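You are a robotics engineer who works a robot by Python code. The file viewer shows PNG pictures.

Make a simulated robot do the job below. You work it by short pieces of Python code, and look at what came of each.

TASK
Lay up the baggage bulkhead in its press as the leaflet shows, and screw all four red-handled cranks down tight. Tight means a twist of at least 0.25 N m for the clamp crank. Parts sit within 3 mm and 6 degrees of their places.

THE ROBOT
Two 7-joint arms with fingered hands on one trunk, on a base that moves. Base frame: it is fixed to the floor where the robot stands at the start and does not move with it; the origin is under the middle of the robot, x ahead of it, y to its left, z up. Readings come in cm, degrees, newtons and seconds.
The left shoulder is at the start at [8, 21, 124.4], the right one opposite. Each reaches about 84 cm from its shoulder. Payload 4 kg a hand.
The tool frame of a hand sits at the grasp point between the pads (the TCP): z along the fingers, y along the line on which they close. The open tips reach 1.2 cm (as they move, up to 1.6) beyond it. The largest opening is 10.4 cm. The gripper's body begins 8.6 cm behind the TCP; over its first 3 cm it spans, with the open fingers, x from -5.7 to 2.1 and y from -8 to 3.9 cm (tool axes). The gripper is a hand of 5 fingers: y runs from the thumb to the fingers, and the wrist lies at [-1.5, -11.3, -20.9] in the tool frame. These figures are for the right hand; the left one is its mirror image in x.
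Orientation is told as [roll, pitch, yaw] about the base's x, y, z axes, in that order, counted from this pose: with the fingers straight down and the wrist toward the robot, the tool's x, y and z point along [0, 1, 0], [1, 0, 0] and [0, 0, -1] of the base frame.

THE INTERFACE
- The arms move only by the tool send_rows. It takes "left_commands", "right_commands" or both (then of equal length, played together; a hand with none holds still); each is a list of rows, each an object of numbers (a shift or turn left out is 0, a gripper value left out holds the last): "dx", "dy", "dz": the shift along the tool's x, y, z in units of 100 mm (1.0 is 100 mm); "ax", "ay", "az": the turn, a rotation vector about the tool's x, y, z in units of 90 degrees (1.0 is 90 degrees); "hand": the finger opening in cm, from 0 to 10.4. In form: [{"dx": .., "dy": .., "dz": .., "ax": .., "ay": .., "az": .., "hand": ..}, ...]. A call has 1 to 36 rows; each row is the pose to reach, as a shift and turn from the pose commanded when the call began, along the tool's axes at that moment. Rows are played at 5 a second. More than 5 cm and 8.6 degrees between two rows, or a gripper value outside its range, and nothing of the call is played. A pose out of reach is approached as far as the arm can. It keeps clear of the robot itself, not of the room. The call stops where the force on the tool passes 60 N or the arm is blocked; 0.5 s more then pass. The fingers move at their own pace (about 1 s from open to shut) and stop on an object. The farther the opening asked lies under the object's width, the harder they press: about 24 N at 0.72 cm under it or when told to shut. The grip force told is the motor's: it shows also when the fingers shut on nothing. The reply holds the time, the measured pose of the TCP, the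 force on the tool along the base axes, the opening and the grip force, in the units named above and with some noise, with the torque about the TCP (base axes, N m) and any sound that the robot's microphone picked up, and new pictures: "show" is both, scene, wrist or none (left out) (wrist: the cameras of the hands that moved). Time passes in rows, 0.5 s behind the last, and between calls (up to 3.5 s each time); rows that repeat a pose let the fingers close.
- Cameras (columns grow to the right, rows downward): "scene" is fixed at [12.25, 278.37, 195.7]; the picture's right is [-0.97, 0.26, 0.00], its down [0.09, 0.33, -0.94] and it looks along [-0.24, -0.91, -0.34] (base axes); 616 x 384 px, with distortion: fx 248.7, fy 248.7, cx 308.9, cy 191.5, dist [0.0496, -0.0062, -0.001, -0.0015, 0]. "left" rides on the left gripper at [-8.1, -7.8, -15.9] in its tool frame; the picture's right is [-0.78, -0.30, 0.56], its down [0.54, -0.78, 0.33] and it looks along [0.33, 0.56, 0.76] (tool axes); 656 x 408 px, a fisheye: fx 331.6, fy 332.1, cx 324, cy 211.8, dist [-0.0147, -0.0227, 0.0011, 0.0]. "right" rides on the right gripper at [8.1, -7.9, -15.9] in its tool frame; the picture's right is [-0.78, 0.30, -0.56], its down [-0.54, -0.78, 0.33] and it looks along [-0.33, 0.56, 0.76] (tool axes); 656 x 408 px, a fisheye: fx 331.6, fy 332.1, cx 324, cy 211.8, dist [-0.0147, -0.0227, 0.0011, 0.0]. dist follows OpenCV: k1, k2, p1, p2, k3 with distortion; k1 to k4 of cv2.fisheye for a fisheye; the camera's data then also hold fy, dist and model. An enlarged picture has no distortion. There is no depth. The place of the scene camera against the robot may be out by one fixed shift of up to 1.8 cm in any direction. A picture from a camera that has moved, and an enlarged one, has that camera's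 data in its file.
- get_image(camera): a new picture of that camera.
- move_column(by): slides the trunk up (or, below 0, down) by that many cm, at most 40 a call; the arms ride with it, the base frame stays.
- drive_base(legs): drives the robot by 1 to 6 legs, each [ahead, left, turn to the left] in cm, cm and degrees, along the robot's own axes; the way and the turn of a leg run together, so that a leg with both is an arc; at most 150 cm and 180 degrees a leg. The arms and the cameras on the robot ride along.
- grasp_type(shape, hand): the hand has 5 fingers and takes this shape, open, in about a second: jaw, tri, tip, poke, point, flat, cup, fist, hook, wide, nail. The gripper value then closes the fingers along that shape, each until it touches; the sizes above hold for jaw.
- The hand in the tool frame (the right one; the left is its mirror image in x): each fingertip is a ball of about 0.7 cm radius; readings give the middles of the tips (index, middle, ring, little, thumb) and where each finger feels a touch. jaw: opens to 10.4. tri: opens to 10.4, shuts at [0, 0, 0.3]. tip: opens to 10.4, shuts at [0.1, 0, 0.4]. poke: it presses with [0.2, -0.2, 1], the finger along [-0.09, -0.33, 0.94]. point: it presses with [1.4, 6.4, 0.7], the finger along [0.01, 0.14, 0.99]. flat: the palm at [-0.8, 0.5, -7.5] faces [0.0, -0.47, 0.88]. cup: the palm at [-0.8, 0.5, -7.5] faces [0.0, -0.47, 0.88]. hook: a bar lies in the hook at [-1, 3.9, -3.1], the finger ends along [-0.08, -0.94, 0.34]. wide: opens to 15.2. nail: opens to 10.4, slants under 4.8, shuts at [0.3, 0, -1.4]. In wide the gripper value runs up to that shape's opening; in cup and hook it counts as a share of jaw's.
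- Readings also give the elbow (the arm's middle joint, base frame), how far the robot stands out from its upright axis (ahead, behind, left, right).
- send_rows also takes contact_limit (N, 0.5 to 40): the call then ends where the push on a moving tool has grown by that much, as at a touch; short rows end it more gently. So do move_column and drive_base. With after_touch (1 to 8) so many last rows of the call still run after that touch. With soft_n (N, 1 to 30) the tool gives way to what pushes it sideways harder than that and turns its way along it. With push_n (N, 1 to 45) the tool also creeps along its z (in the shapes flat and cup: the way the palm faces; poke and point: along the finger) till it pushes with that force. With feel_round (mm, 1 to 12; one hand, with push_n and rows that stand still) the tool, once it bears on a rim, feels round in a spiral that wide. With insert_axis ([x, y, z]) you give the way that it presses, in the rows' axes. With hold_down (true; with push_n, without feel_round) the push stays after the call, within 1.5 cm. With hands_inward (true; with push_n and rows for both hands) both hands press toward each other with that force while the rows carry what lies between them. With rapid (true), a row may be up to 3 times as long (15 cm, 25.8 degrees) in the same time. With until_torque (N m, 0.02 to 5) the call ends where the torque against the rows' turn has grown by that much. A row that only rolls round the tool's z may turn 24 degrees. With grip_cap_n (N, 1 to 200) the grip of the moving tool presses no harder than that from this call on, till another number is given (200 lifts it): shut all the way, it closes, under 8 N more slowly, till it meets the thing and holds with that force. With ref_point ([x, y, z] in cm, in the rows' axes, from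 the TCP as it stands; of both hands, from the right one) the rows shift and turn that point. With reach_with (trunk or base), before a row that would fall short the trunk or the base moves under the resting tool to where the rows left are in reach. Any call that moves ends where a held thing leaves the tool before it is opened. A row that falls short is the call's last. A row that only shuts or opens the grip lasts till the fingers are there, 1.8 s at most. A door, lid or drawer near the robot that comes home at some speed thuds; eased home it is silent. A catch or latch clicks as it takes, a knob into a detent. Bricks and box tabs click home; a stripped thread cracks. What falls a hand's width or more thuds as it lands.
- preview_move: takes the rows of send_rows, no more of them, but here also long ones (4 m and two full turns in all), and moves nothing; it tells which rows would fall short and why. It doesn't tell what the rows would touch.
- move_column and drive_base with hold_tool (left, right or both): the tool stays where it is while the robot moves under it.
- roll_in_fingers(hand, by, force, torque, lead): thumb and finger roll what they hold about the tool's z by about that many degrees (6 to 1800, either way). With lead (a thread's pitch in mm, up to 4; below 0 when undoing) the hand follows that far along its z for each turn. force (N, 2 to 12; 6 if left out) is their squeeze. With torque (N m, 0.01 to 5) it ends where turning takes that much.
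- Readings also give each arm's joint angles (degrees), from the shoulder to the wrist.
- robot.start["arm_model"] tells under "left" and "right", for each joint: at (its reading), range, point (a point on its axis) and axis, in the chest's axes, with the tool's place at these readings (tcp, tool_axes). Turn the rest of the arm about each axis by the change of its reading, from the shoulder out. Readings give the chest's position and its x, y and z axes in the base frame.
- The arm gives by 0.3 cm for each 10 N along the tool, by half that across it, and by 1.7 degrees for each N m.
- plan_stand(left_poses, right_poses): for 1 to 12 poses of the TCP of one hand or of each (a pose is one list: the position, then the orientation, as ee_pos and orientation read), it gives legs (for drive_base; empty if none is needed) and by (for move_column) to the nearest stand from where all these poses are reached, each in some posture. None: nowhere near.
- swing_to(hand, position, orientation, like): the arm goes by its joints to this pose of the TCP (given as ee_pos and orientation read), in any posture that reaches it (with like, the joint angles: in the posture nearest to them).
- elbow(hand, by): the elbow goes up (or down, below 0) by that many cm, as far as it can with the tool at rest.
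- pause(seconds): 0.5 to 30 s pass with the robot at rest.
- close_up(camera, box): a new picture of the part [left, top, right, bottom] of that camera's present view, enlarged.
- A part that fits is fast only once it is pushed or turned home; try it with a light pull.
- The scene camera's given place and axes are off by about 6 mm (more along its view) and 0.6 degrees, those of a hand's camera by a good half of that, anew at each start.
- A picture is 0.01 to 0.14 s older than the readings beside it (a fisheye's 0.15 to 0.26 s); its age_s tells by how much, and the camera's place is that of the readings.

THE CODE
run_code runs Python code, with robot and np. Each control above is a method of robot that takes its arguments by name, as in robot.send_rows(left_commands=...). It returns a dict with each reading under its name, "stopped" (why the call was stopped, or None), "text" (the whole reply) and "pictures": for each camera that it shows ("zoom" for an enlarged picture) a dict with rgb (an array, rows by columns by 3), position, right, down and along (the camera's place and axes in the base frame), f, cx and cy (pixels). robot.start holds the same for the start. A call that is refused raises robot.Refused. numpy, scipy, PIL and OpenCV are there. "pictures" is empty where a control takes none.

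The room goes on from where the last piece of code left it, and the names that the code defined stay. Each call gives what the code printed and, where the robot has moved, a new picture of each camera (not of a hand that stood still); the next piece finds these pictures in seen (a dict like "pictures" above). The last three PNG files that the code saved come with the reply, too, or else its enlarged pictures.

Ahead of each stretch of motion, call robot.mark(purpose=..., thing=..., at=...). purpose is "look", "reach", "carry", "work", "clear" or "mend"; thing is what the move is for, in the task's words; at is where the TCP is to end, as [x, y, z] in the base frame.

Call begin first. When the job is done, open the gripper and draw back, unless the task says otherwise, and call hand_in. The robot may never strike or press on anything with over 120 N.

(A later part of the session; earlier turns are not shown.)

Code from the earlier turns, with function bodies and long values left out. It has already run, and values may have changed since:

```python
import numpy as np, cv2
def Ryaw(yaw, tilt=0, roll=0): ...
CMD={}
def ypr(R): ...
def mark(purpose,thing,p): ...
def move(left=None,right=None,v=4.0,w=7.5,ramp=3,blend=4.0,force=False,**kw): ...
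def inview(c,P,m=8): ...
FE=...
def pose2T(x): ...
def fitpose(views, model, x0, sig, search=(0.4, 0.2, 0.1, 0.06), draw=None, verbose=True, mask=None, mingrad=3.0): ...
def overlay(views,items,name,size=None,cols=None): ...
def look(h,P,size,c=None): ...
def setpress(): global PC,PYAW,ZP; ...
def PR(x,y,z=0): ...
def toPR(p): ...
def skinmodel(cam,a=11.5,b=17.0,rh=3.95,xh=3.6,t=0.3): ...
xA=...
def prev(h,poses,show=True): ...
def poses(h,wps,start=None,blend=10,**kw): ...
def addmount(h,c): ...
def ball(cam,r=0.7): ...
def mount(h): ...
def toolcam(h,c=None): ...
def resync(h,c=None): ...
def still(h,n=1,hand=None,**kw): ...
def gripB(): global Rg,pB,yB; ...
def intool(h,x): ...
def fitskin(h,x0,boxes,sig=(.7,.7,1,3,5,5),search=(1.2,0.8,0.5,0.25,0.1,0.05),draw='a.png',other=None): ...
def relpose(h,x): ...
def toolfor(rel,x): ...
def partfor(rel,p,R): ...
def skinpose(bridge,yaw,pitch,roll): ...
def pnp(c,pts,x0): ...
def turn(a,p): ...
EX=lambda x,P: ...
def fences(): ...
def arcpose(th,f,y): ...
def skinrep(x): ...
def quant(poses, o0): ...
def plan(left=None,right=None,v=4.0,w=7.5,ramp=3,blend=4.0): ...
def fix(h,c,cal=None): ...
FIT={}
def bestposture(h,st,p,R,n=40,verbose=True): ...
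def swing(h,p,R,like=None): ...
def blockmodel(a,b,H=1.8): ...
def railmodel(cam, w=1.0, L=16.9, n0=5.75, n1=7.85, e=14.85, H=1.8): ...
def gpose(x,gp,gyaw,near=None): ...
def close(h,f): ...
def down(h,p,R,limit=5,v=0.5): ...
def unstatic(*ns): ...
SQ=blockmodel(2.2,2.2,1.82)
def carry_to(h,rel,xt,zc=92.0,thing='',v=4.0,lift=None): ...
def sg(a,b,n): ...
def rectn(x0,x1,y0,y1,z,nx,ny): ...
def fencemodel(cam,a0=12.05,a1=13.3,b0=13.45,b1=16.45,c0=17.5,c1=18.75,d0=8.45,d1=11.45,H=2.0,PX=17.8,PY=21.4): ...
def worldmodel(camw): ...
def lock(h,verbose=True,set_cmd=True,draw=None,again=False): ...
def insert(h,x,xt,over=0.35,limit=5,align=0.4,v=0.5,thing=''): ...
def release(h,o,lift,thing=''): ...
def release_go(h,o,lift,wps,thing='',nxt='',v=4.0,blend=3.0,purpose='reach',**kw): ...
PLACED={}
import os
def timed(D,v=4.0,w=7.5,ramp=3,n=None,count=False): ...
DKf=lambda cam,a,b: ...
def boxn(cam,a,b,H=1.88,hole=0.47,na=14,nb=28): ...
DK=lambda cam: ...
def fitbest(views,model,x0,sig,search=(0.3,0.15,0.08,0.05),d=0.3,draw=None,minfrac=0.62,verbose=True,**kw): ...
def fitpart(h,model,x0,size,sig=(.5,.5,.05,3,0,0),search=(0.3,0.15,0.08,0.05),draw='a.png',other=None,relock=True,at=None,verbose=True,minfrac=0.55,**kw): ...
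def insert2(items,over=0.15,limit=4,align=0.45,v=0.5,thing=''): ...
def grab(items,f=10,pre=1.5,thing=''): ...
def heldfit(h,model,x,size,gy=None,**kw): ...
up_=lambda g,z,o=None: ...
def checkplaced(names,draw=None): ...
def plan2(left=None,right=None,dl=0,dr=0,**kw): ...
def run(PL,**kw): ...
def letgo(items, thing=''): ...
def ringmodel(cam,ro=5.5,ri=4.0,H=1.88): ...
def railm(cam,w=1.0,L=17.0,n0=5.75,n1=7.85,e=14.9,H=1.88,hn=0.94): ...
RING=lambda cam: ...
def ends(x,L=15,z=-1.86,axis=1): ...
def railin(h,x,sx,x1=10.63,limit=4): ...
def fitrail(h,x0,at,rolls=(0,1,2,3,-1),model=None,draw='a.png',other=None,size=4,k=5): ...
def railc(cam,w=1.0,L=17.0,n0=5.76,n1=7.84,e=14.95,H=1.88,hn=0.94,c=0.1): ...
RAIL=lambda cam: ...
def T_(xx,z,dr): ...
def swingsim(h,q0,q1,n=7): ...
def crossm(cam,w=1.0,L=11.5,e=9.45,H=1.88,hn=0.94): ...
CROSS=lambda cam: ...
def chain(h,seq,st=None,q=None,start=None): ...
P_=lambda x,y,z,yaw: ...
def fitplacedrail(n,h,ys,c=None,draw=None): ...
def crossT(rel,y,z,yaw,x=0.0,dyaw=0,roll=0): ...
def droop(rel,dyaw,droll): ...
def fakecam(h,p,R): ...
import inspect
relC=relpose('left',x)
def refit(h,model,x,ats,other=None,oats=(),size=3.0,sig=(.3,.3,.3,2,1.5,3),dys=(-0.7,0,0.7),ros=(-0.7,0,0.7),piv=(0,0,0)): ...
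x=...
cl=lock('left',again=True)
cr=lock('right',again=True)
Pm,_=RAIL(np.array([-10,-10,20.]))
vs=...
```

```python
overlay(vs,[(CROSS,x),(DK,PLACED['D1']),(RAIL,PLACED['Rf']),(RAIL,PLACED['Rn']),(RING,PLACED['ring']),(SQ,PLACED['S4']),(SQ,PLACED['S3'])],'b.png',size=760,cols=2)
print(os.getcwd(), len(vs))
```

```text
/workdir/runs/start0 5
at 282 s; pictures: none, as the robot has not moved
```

View /workdir/runs/start0/b.png

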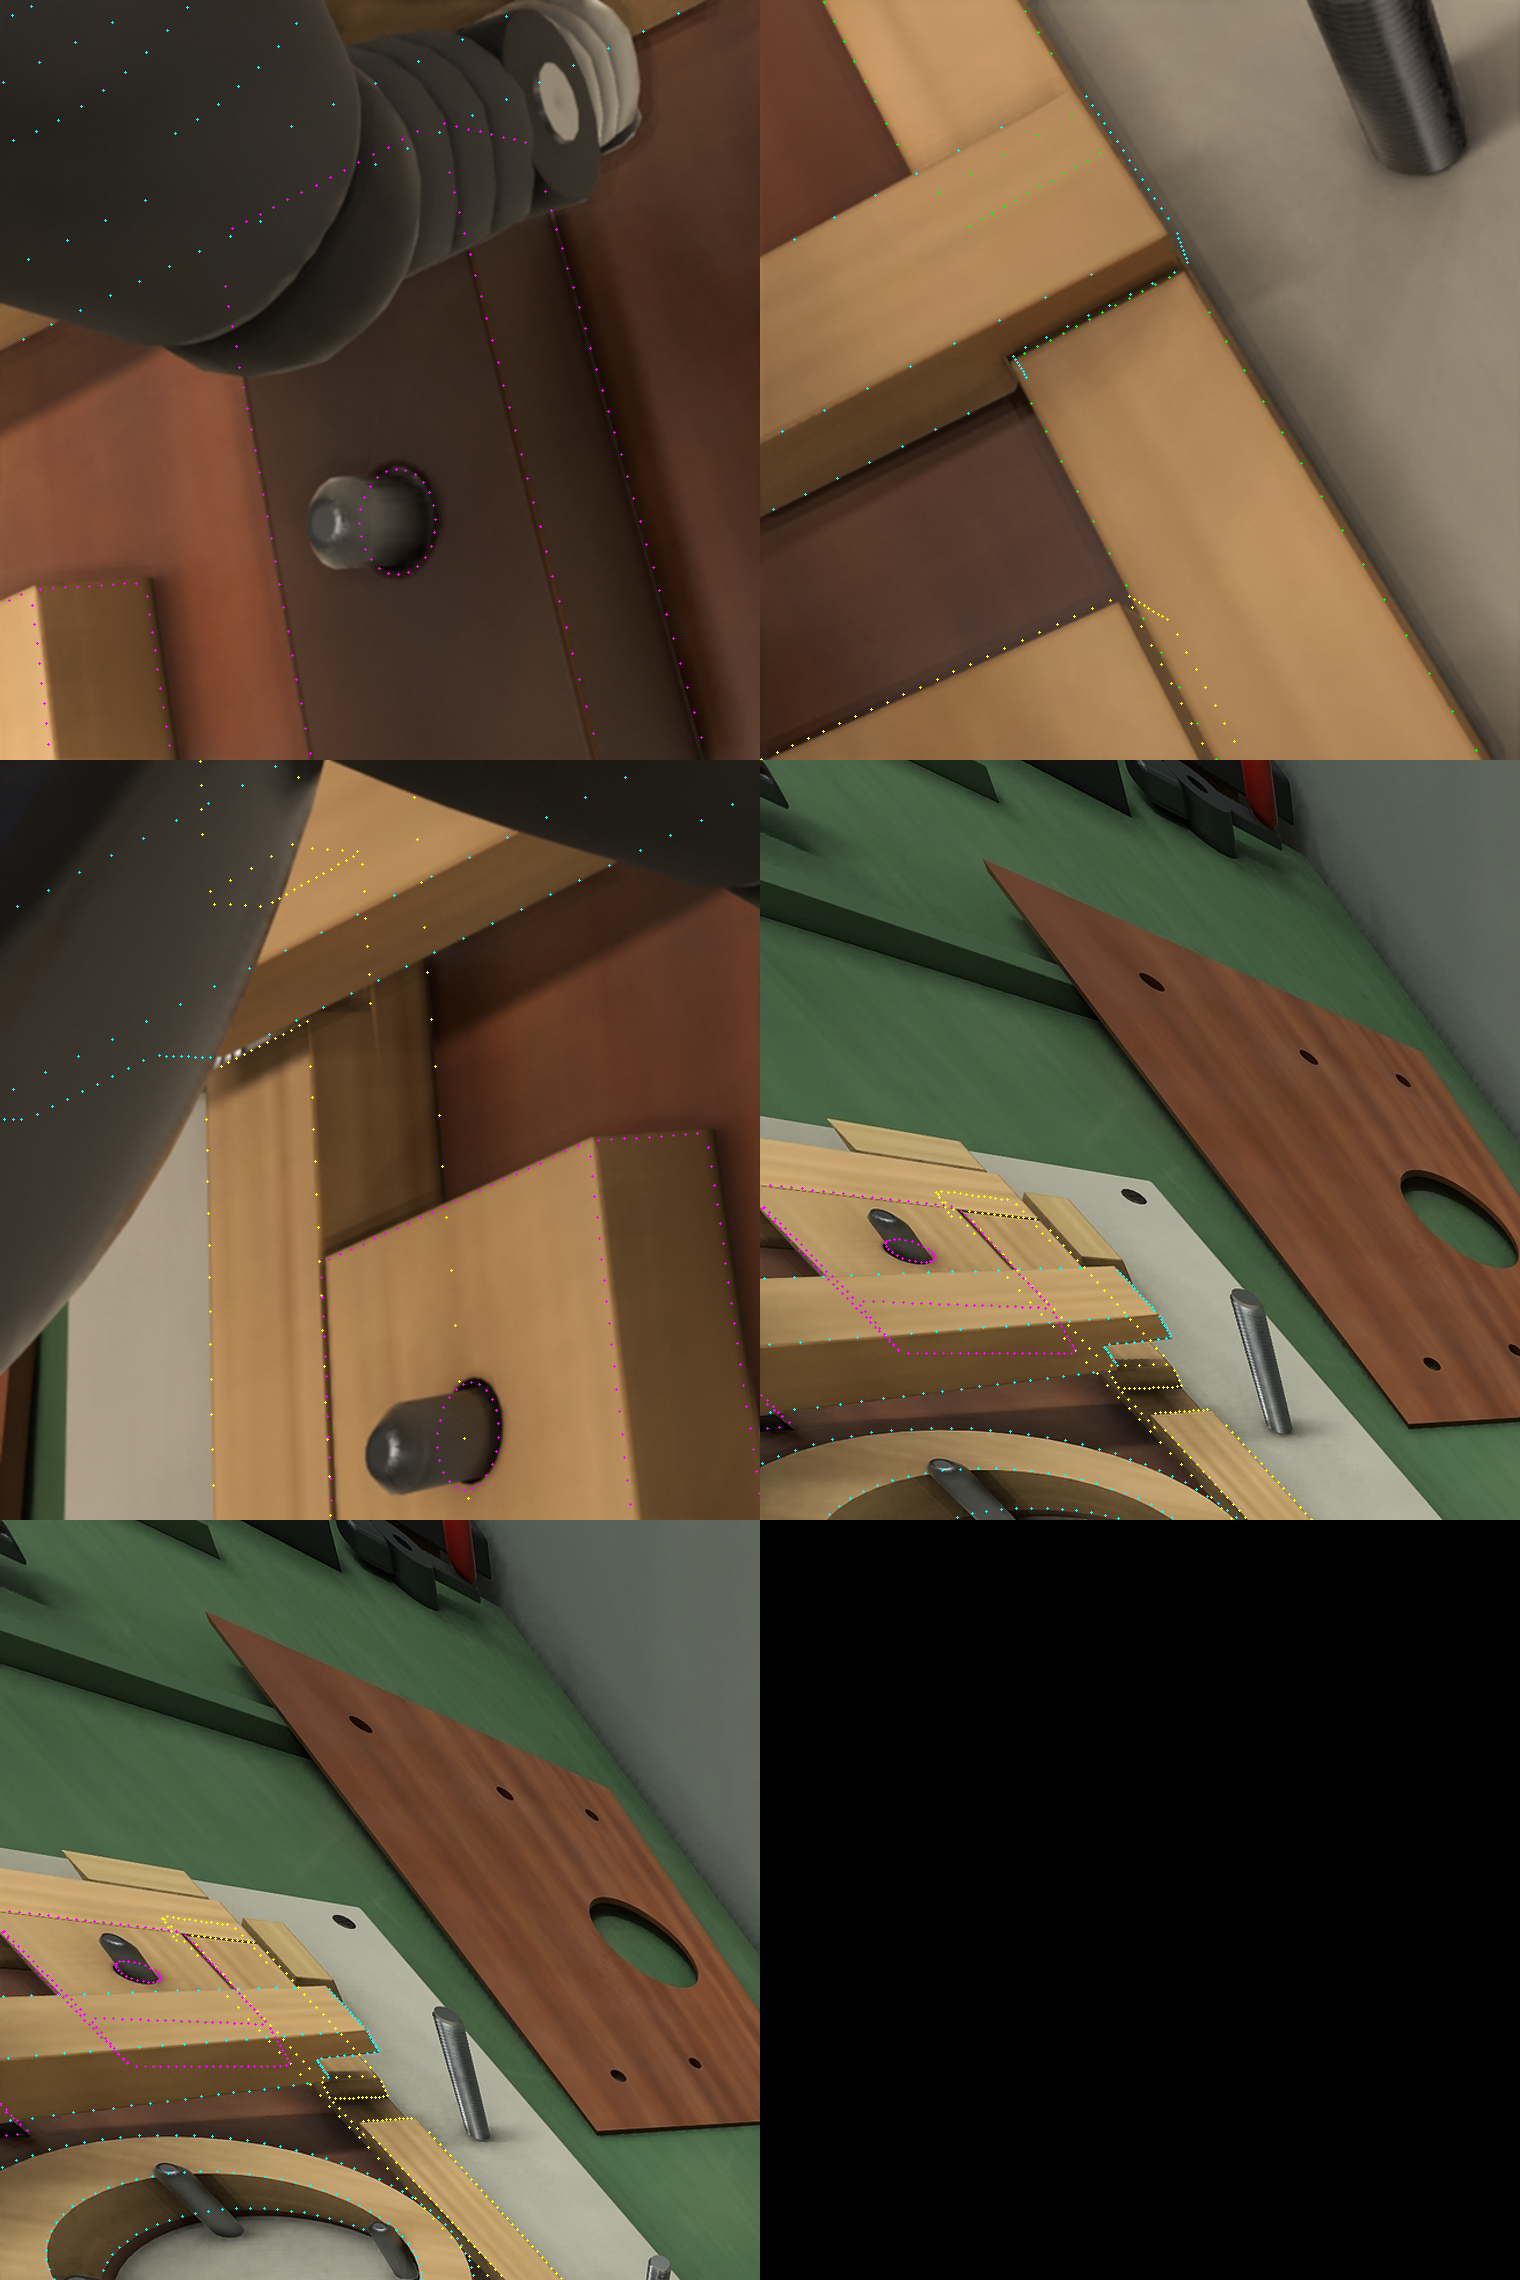

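```python
relC=relpose('left',x)
mark('mend','cross piece',crossT(relC,6.8,2.28,-90)[0])
t=crossT(relC,6.78,4.42,-90,x=-0.08,roll=5.5); print(t[0],ypr(t[1]),CMD['left'][0],ypr(CMD['left'][1]))
move(left=[t],v=0.5,w=1.0,ramp=2,contact_limit=4)
lock('left')
x=refit('left',CROSS,partfor(relC,*CMD['left']),[(0,8,0),(0,-10,0),(0,-6,0)],'right',[(0,10,0)],piv=(0,-3.6,0),dys=(-1.5,-0.7,0),ros=(-2,-1,0))
print(ends(x,11.5,0))
```

```text
[-3.5890375   6.14897906 87.62873174] [-89.59   1.6   -0.94] [-3.70635962  6.32641955 87.46114232] [-88.02   1.36   0.32]
  > left_touch: [[-0.93, 0.89, 0.49], [0.89, 0.82, 0.32], -, -, [-0.05, -1.3, 0.28]]
  > left joints allow a turn about the tool's z of: [180.0, -100.0]
t 283.3 stand [-25.08  17.97  -0.3  128.3 ]
left p [-3.39  6.24 87.48] ypr [-89.5   1.4  -1. ] | meas-cmd [ 0.2   0.09 -0.15] [0.2 0.1 0.1]
    F [-0.4  0.3  2.1] T [ 0.01 -0.01  0.01] open 1.25 grip 15.9 tri elbow [ -1.  48. 105.] q [  24.   37. -106.  106.   36.  -56.   -0.]
lock left [(82, 113), (23, 36), (30, 30), (33, 45), (11, 16), (4, 8)] err [-0.   -0.06  0.02 -0.01 -0.02 -0.01]
   actual-cmd [ 0.09  0.02 -0.01] [0.41 0.08 0.12]
165 [ -0.08   6.55  88.01 -87.46   1.49   3.63] [(17, 72), (43, 62), (36, 46), (69, 88)]
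165 [ -0.08   6.55  88.01 -87.46   1.49   3.63] [(18, 72), (43, 62), (36, 46), (68, 88)]
104 [  0.04   6.5   87.94 -88.65   1.46   1.49] [(2, 72), (50, 60), (36, 47), (16, 89)]
[[11.49, 7.44, 4.98], [-11.44, 6.4, 3.53]]
at 283 s; pictures: scene, a.png
```

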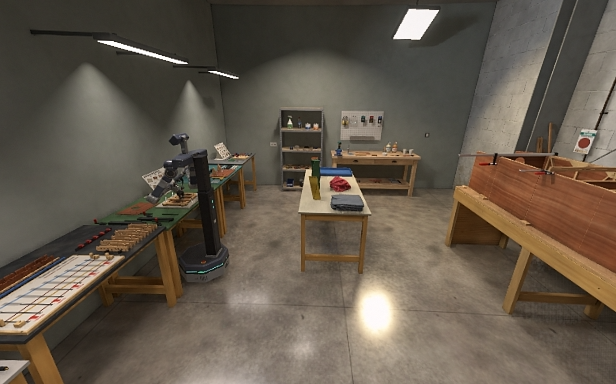

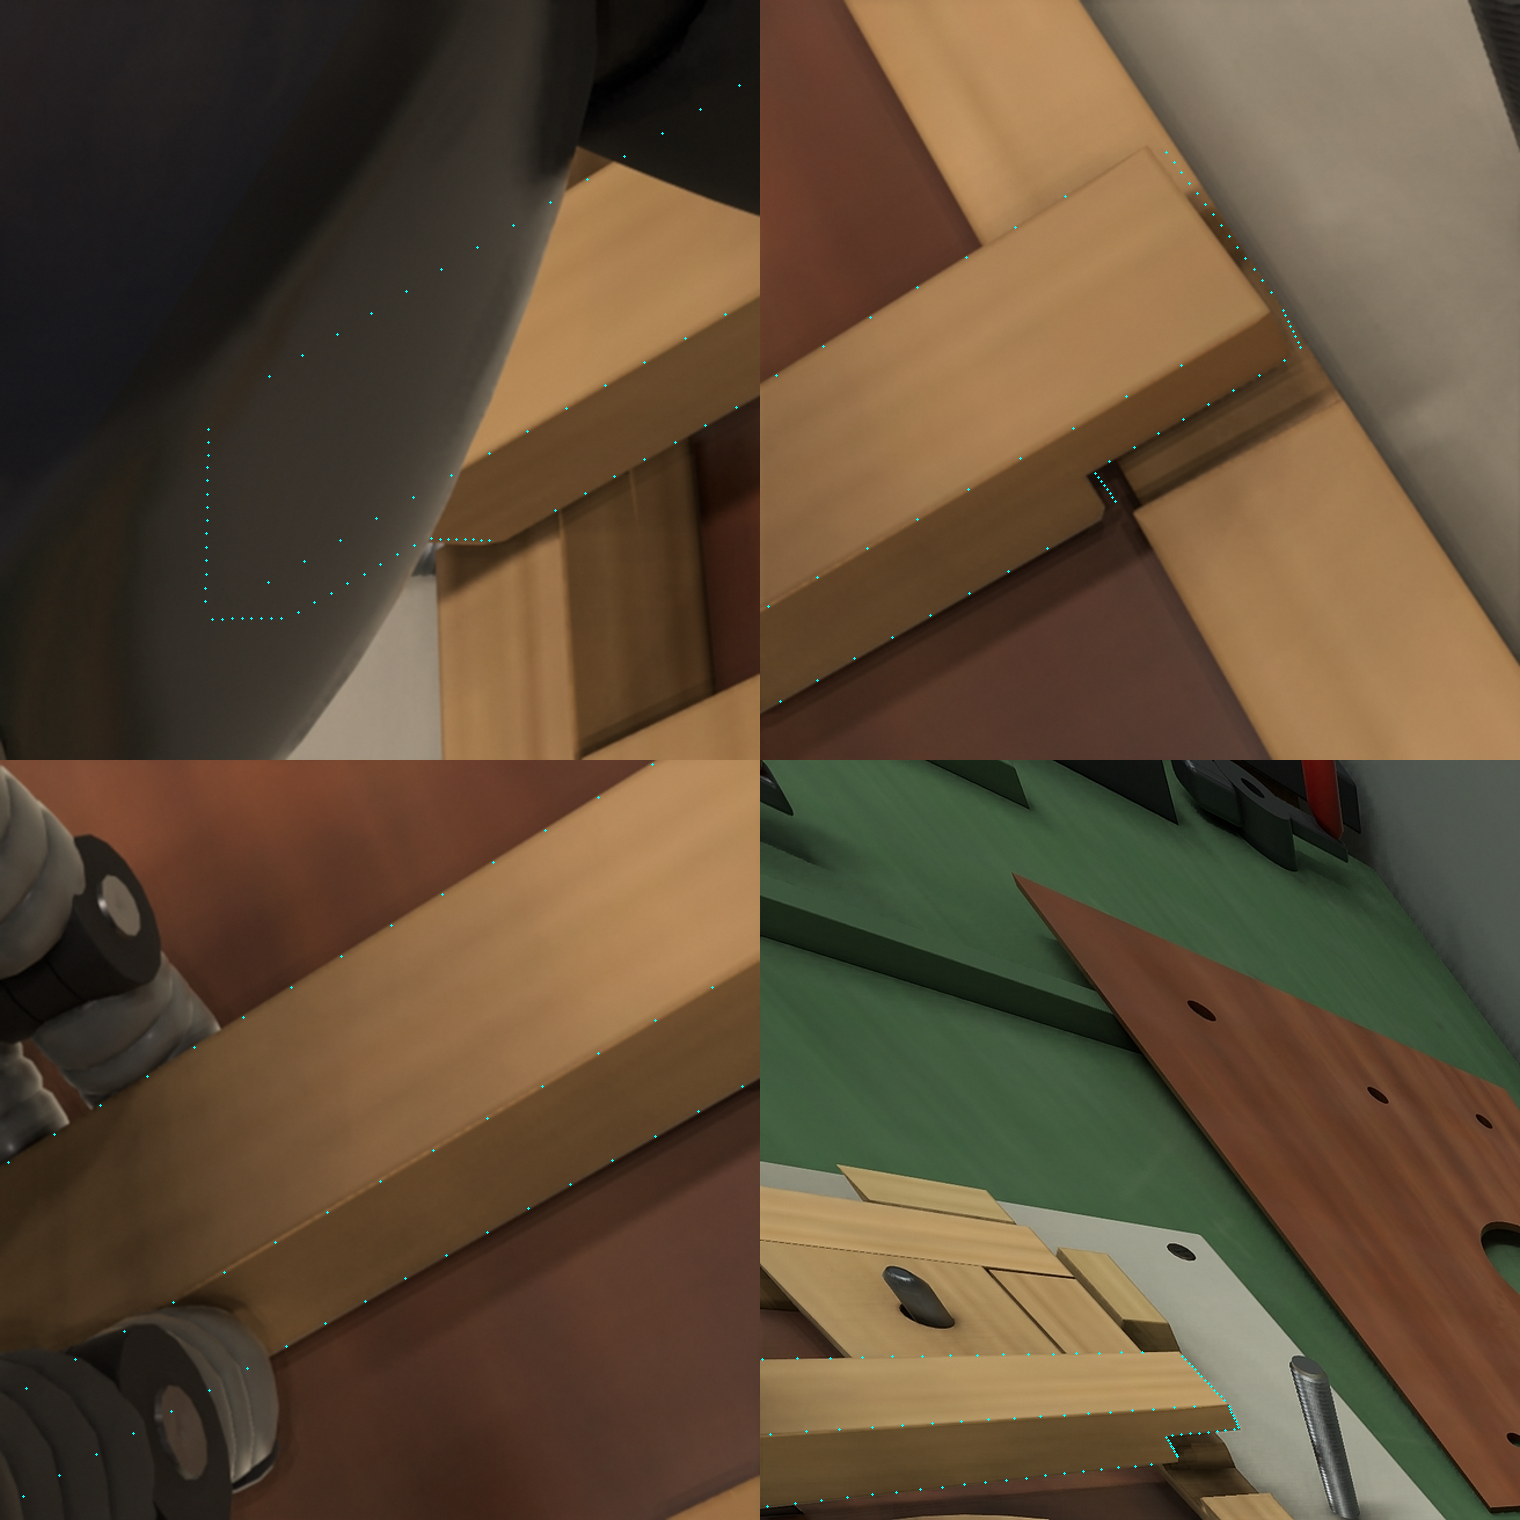

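```python
relC=relpose('left',x)
p,R=CMD['left']
move(left=[(p+np.array([-0.08,0,0.7]),R,0.0)],v=0.5,w=1.0,ramp=2)
lock('left')
x=refit('left',CROSS,partfor(relC,*CMD['left']),[(0,8,0),(0,-10,0),(0,-6,0)],'right',[(0,10,0)],piv=(0,-3.6,0),dys=(-3,-2,-1,0),ros=(-4,-3,-2,-1,0))
print(ends(x,11.5,0))
```

```text
> left_touch: [[-0.8, 0.79, 0.43], [0.89, 0.89, 0.41], -, -, [-0.03, -1.11, 0.28]]
  > left joints allow a turn about the tool's z of: [180.0, -100.0]
t 284.5 stand [-25.08  17.97  -0.3  128.3 ]
left p [-3.46  6.39 88.19] ypr [-89.4   1.4  -1.1] | meas-cmd [ 0.12  0.23 -0.13] [-0.2  0.1  0.1]
    F [ 0.9 -0.5 -1.3] T [ 0.01 -0.03 -0.01] open 1.19 grip 16.2 tri elbow [ -1.  48. 104.] q [  24.   37. -106.  108.   36.  -57.   -0.]
lock left [(88, 114), (21, 37), (29, 30), (11, 16), (30, 37), (12, 12)] err [ 0.01 -0.04  0.    0.   -0.12  0.11]
   actual-cmd [ 0.04 -0.05 -0.12] [-0.13  0.11 -0.04]
160 [  0.04   6.3   88.28 -90.78   1.17  -1.39] [(29, 73), (32, 59), (37, 47), (62, 77)]
138 [ -0.08   6.37  88.43 -90.69   0.94  -1.15] [(30, 73), (54, 61), (36, 45), (18, 85)]
135 [ -0.08   6.37  88.43 -90.69   0.94  -1.14] [(30, 73), (54, 61), (36, 45), (15, 85)]
[[11.63, 6.56, 4.25], [-11.36, 6.79, 4.81]]
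at 285 s; pictures: scene, left, a.png
```

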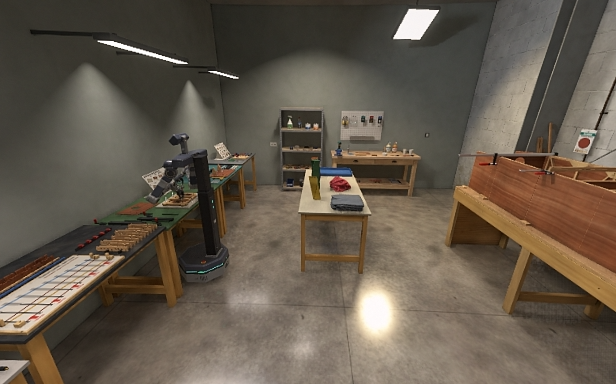

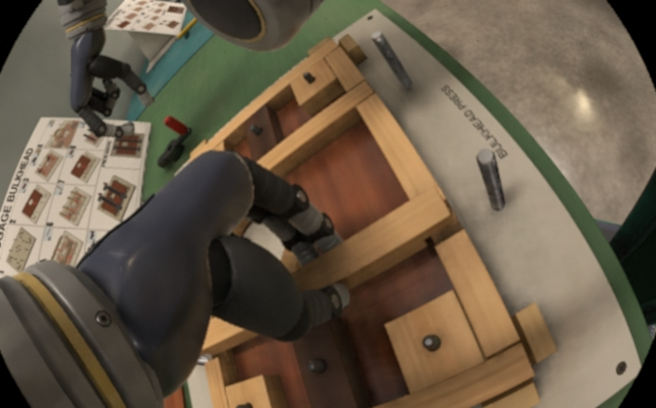

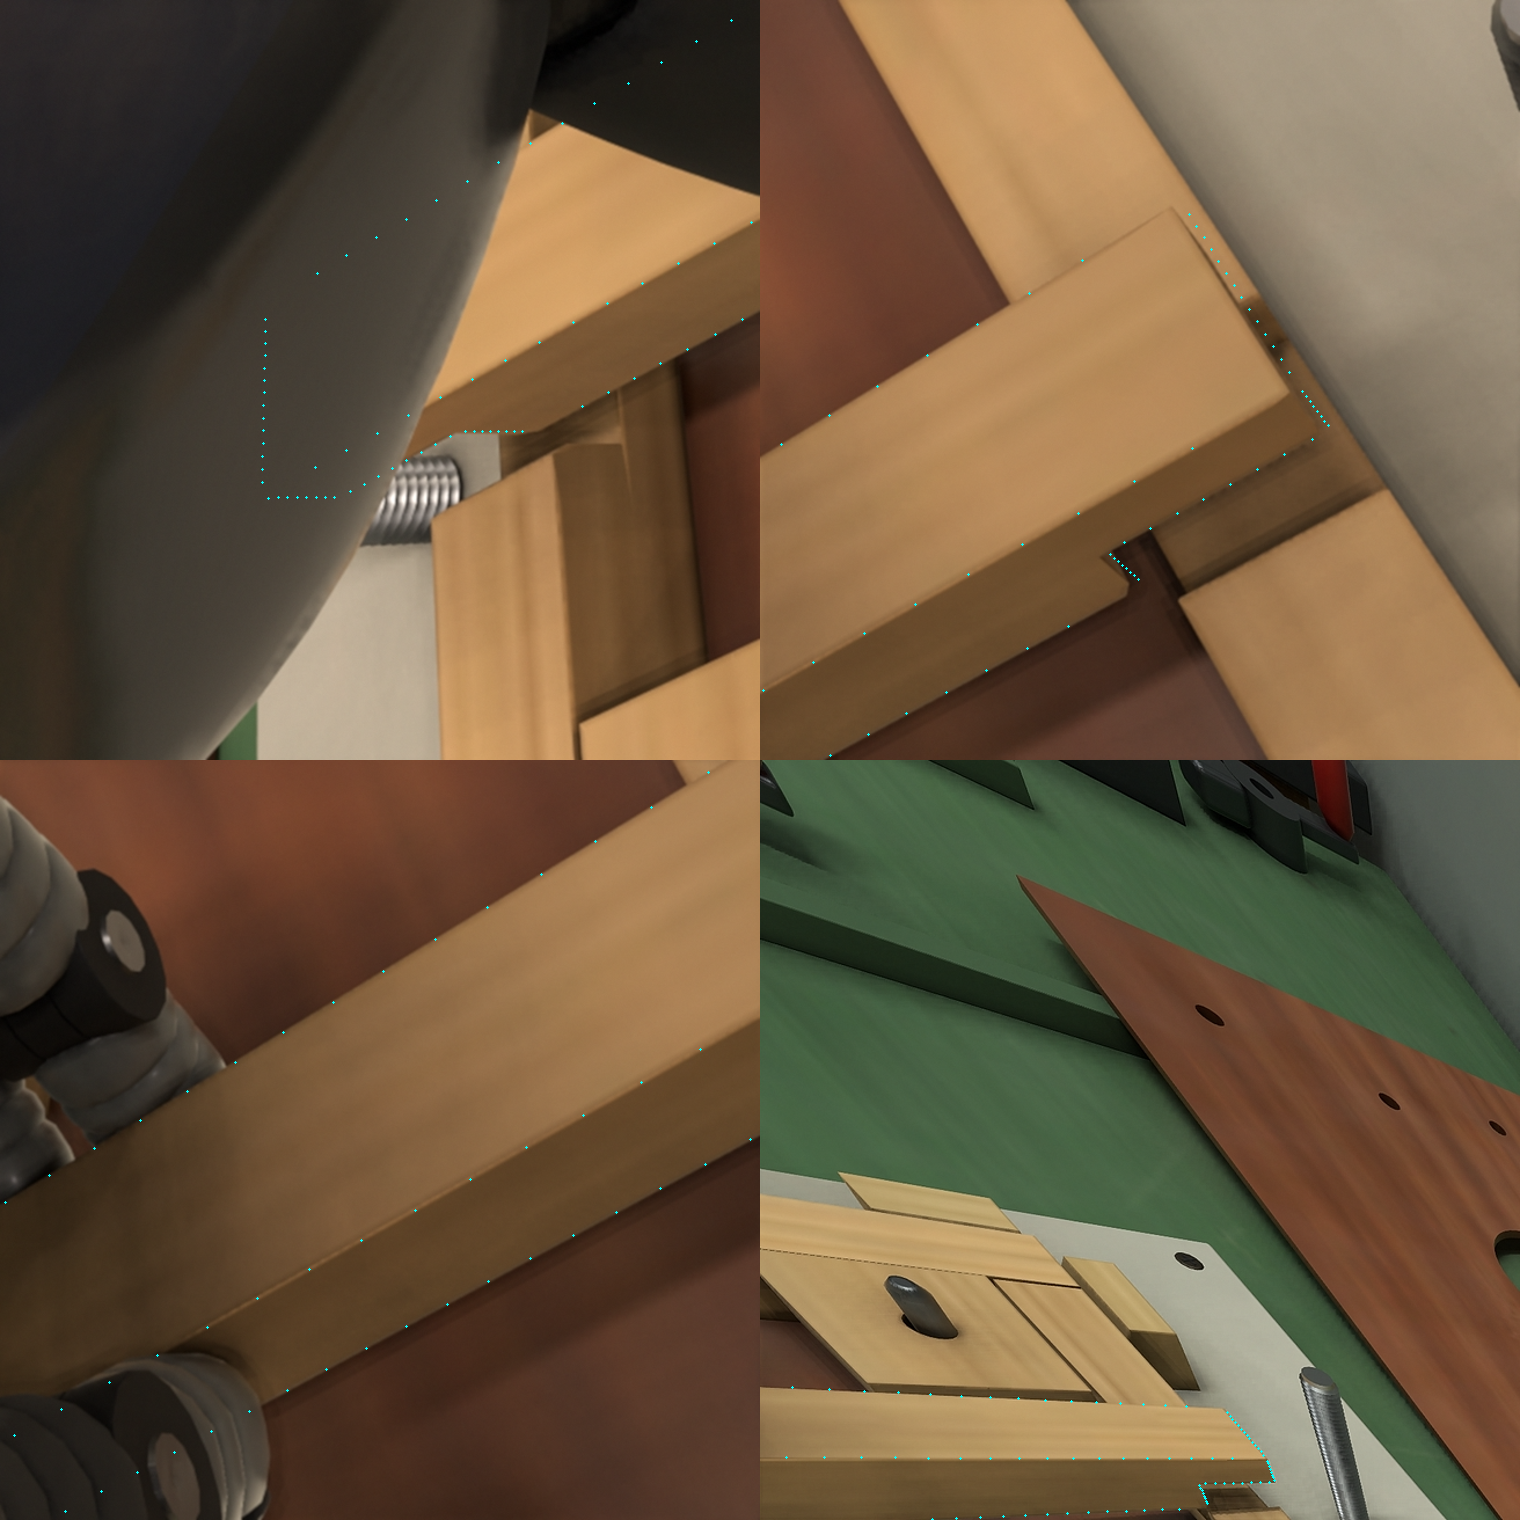

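```python
xa=(x+np.array([-0.08,6.37,88.43,-90.69,0.94,-1.15]))/2; print(ends(xa,11.5,0))
relC=relpose('left',xa)
mark('carry','cross piece',crossT(relC,6.8,2.28,-90)[0])
move(left=[crossT(relC,6.76,4.45,-90,roll=-0.6),crossT(relC,6.76,3.6,-90,roll=-0.6)],v=0.4,w=0.6,ramp=2,blend=0.1,contact_limit=3)
lock('left')
x=refit('left',CROSS,partfor(relC,*CMD['left']),[(0,8,0),(0,-10,0),(0,-6,0)],'right',[(0,10,0)],piv=(0,-3.6,0),dys=(-1,0,1),ros=(-1,0,1,3))
print(ends(x,11.5,0))
```

```text
[[11.57, 6.6, 4.35], [-11.42, 6.82, 4.86]]
  > left_touch: [[-0.74, 0.81, 0.56], [0.72, 0.86, 0.36], -, -, [0.01, -1.25, 0.29]]
  > left joints allow a turn about the tool's z of: [180.0, -110.0]
t 286.3 stand [-25.08  17.97  -0.3  128.3 ]
left p [-3.53  6.3  87.1 ] ypr [-89.    2.5  -0.4] | meas-cmd [ 0.08  0.17 -0.07] [-0.1 -0.1 -0. ]
    F [-0.6  0.8 -0.7] T [0.   0.02 0.05] open 1.2 grip 16.3 tri elbow [ -2.  49. 104.] q [  26.   36. -109.  107.   34.  -54.   -0.]
lock left [(87, 114), (27, 33), (30, 30), (29, 48), (12, 16), (4, 4)] err [-0.08  0.05  0.06 -0.06 -0.32 -0.17]
   actual-cmd [0.   0.01 0.12] [ 0.09 -0.09 -0.09]
167 [ -0.01   6.33  87.37 -90.34   0.05  -0.22] [(24, 76), (46, 61), (38, 47), (59, 92)]
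167 [ -0.01   6.33  87.37 -90.34   0.05  -0.22] [(24, 76), (46, 61), (38, 47), (59, 92)]
167 [ -0.01   6.33  87.37 -90.34   0.05  -0.22] [(24, 76), (46, 61), (38, 47), (59, 92)]
[[11.59, 6.67, 3.57], [-11.41, 6.74, 3.66]]
at 286 s; pictures: scene, left, a.png
```

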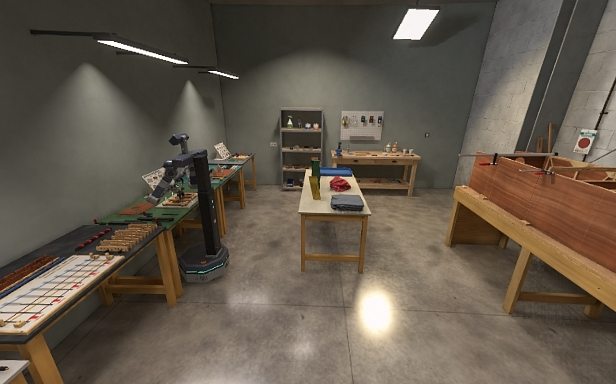

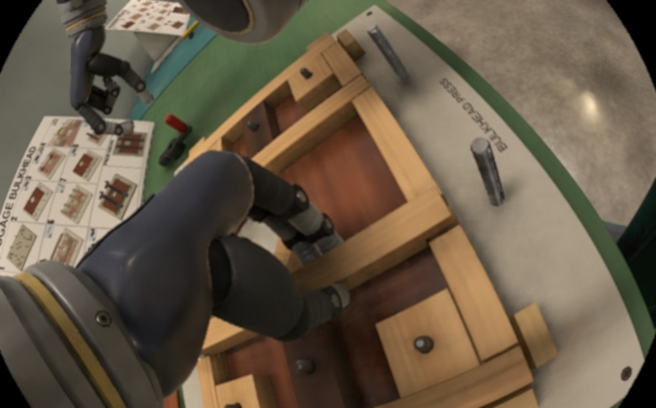

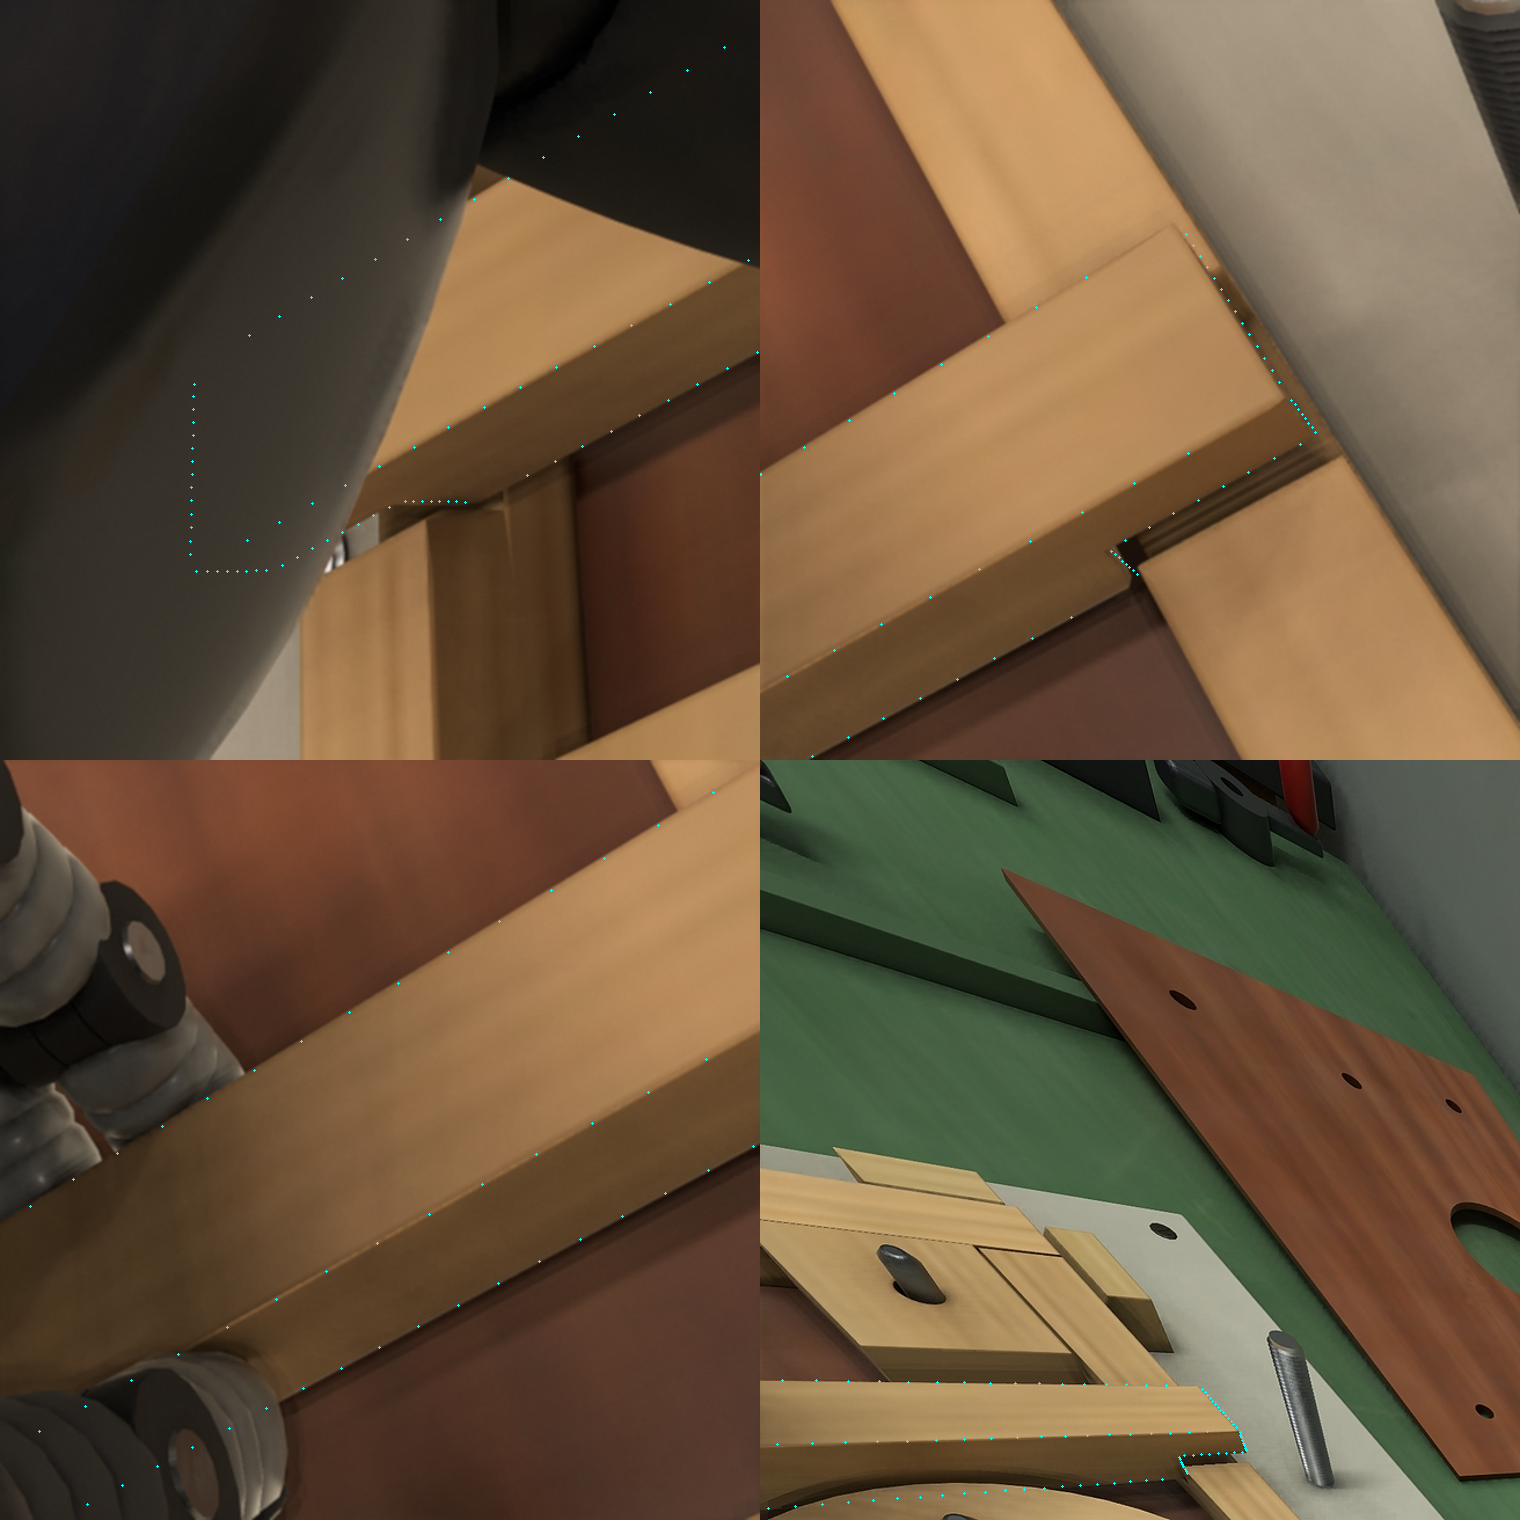

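```python
relC=relpose('left',x)
move(left=[crossT(relC,6.78,3.35,-90,roll=-0.3),crossT(relC,6.79,2.12,-90,roll=-0.1)],v=0.4,w=0.6,ramp=2,blend=0.1,contact_limit=6)
lock('left')
x=refit('left',CROSS,np.r_[PR(0,6.8,2.28),PYAW-90,0,0],[(0,8,0),(0,-10,0),(0,-6,0)],'right',[(0,10,0)],piv=(0,-3.6,0),dys=(0,),ros=(0,))
print(ends(x,11.5,0), toPR(CMD['left'][0]))
```

```text
> left_touch: [[-0.9, 0.78, 0.43], [0.81, 0.92, 0.38], -, -, [0.01, -1.19, 0.29]]
  > left joints allow a turn about the tool's z of: [180.0, -120.0]
t 288.0 stand [-25.08  17.97  -0.3  128.31]
left p [-3.69  6.53 85.8 ] ypr [-89.    2.6  -0.5] | meas-cmd [0.01 0.32 0.01] [-0.2  0.2 -0.1]
    F [-0.2  0.4  2.9] T [-0.05  0.02  0.01] open 1.24 grip 15.9 tri elbow [ -2.  49. 104.] q [  28.   35. -111.  105.   33.  -51.   -1.]
lock left [(64, 100), (14, 30), (30, 30), (40, 59), (15, 16), (7, 8)] err [ 0.03  0.04 -0.05  0.06 -0.07 -0.04]
   actual-cmd [-0.06  0.01  0.05] [-0.26  0.23 -0.11]
134 [ -0.14   6.42  86.01 -90.44  -0.43   0.04] [(28, 77), (44, 63), (36, 47), (26, 69)]
[[11.46, 6.74, 2.26], [-11.54, 6.84, 2.24]] [-3.66269318  6.58392555  2.0826134 ]
at 288 s; pictures: scene, left, a.png
```

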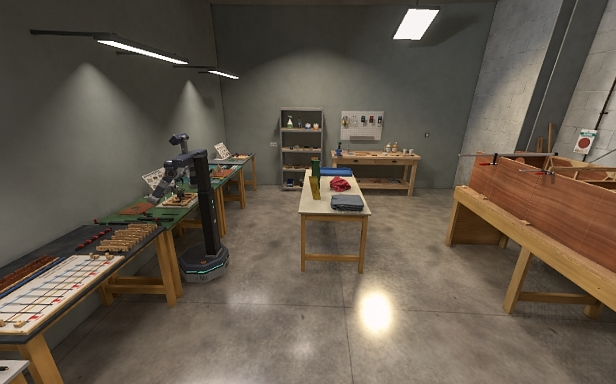

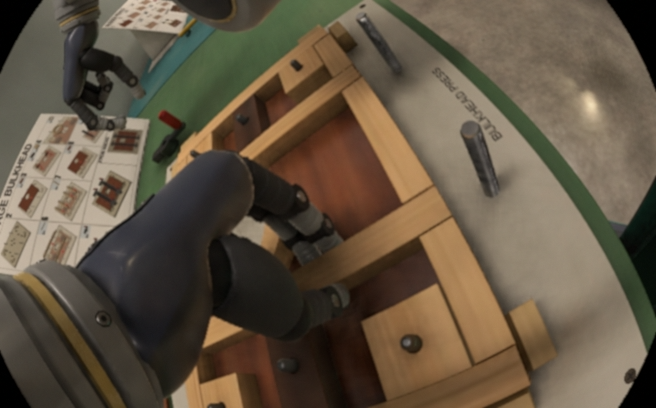

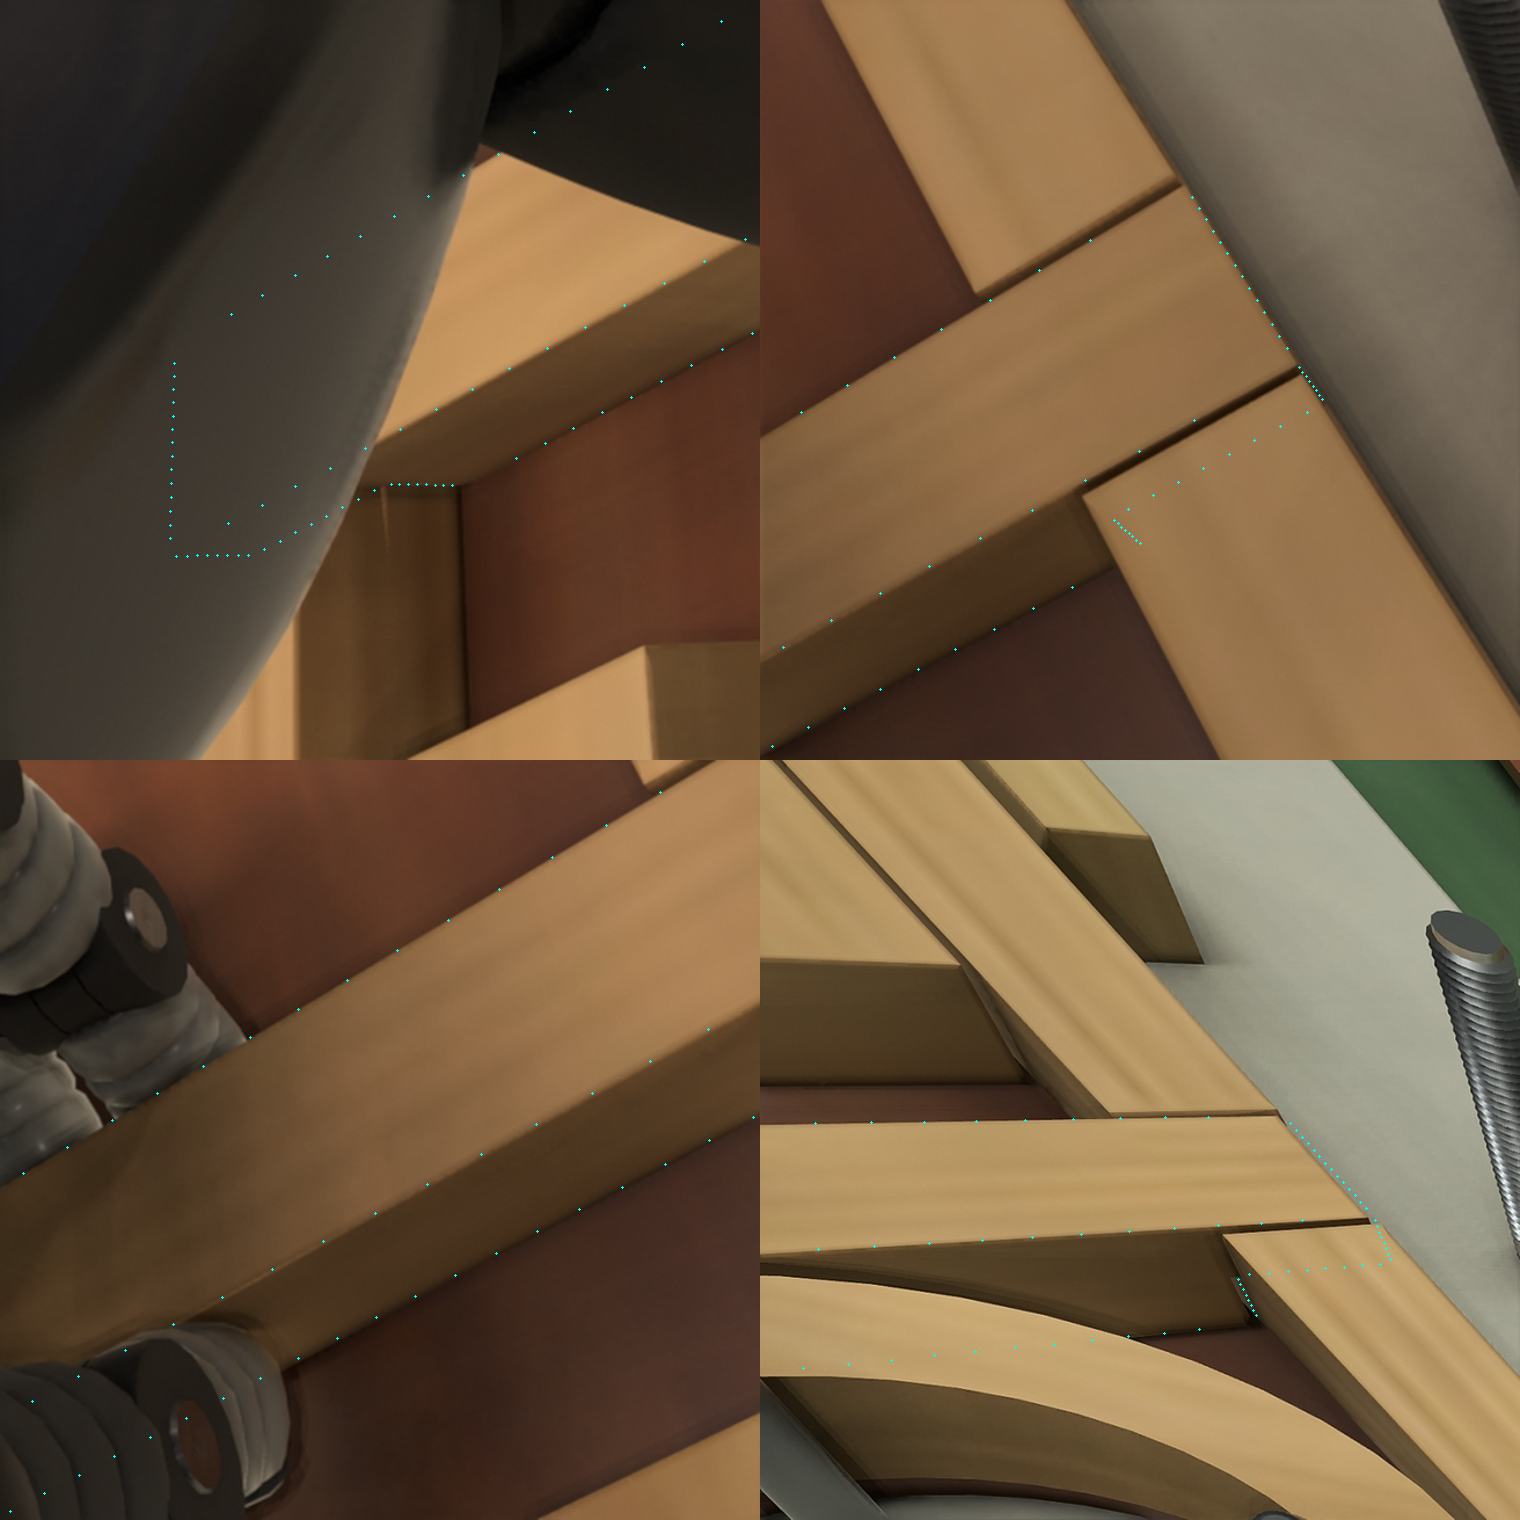

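```python
PLACED['C4']=np.r_[PR(0,6.8,2.28),PYAW-90,0,0]
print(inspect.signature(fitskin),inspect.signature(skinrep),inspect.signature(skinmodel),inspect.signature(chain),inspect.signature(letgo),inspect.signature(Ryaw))
print(np.round(xA,2))
print({k:np.round(FE[k][0],2).tolist() for k in FE if k.startswith('A_')})
Rt=Ryaw(0,4.5,0); print(Rt.round(3))
xS=np.array([33.5,23.35,83.1,-2.9,0,2.2,11.5,17,4,3.6])
def skingrip(x,dz=0):
    q,Q=pose2T(x); p=q+Q@np.array([9.5,1.9,0.17+dz]); return p,Ryaw(x[3]+10,4.5,0)
g=skingrip(xS); print(g[0])
p0,R0_=CMD['left']
w1=[(p0+[0,0,3],R0_,3.0),(p0+[2,2,9.5],R0_,3.5),(g[0]+[-3,0,9],Ryaw(2,4.5),5.5),(g[0]+[0,0,3.5],g[1],5.5)]
pl_=PR(9.5,1.9,2.85)
w2=[(g[0],g[1])]; w3=[(g[0]+[0,0,10],Ryaw(7,1.5,0)),(pl_+[0,0,6.5],Ryaw(10,1.5,0)),(pl_,Ryaw(10,1.5,0))]
chain('left',[('reach',w1),('grip',w2),('carry',w3)])
```

```text
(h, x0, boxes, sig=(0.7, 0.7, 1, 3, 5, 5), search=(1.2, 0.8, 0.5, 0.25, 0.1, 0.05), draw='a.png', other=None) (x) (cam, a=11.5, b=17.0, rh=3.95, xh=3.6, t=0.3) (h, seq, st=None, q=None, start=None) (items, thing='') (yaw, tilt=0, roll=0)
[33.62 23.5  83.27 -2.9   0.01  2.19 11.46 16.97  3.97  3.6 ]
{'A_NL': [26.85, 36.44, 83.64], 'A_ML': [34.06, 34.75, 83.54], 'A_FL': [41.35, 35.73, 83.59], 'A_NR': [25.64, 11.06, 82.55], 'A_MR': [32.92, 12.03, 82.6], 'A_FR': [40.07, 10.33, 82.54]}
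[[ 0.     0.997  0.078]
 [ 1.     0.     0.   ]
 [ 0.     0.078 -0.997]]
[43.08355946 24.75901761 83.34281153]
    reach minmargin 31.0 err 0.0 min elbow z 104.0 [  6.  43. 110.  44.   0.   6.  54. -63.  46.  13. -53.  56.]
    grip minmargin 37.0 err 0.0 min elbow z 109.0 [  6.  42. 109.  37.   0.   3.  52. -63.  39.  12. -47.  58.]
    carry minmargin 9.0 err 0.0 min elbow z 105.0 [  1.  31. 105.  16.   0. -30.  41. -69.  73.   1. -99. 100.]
at 288 s; pictures: none, as the robot has not moved
```

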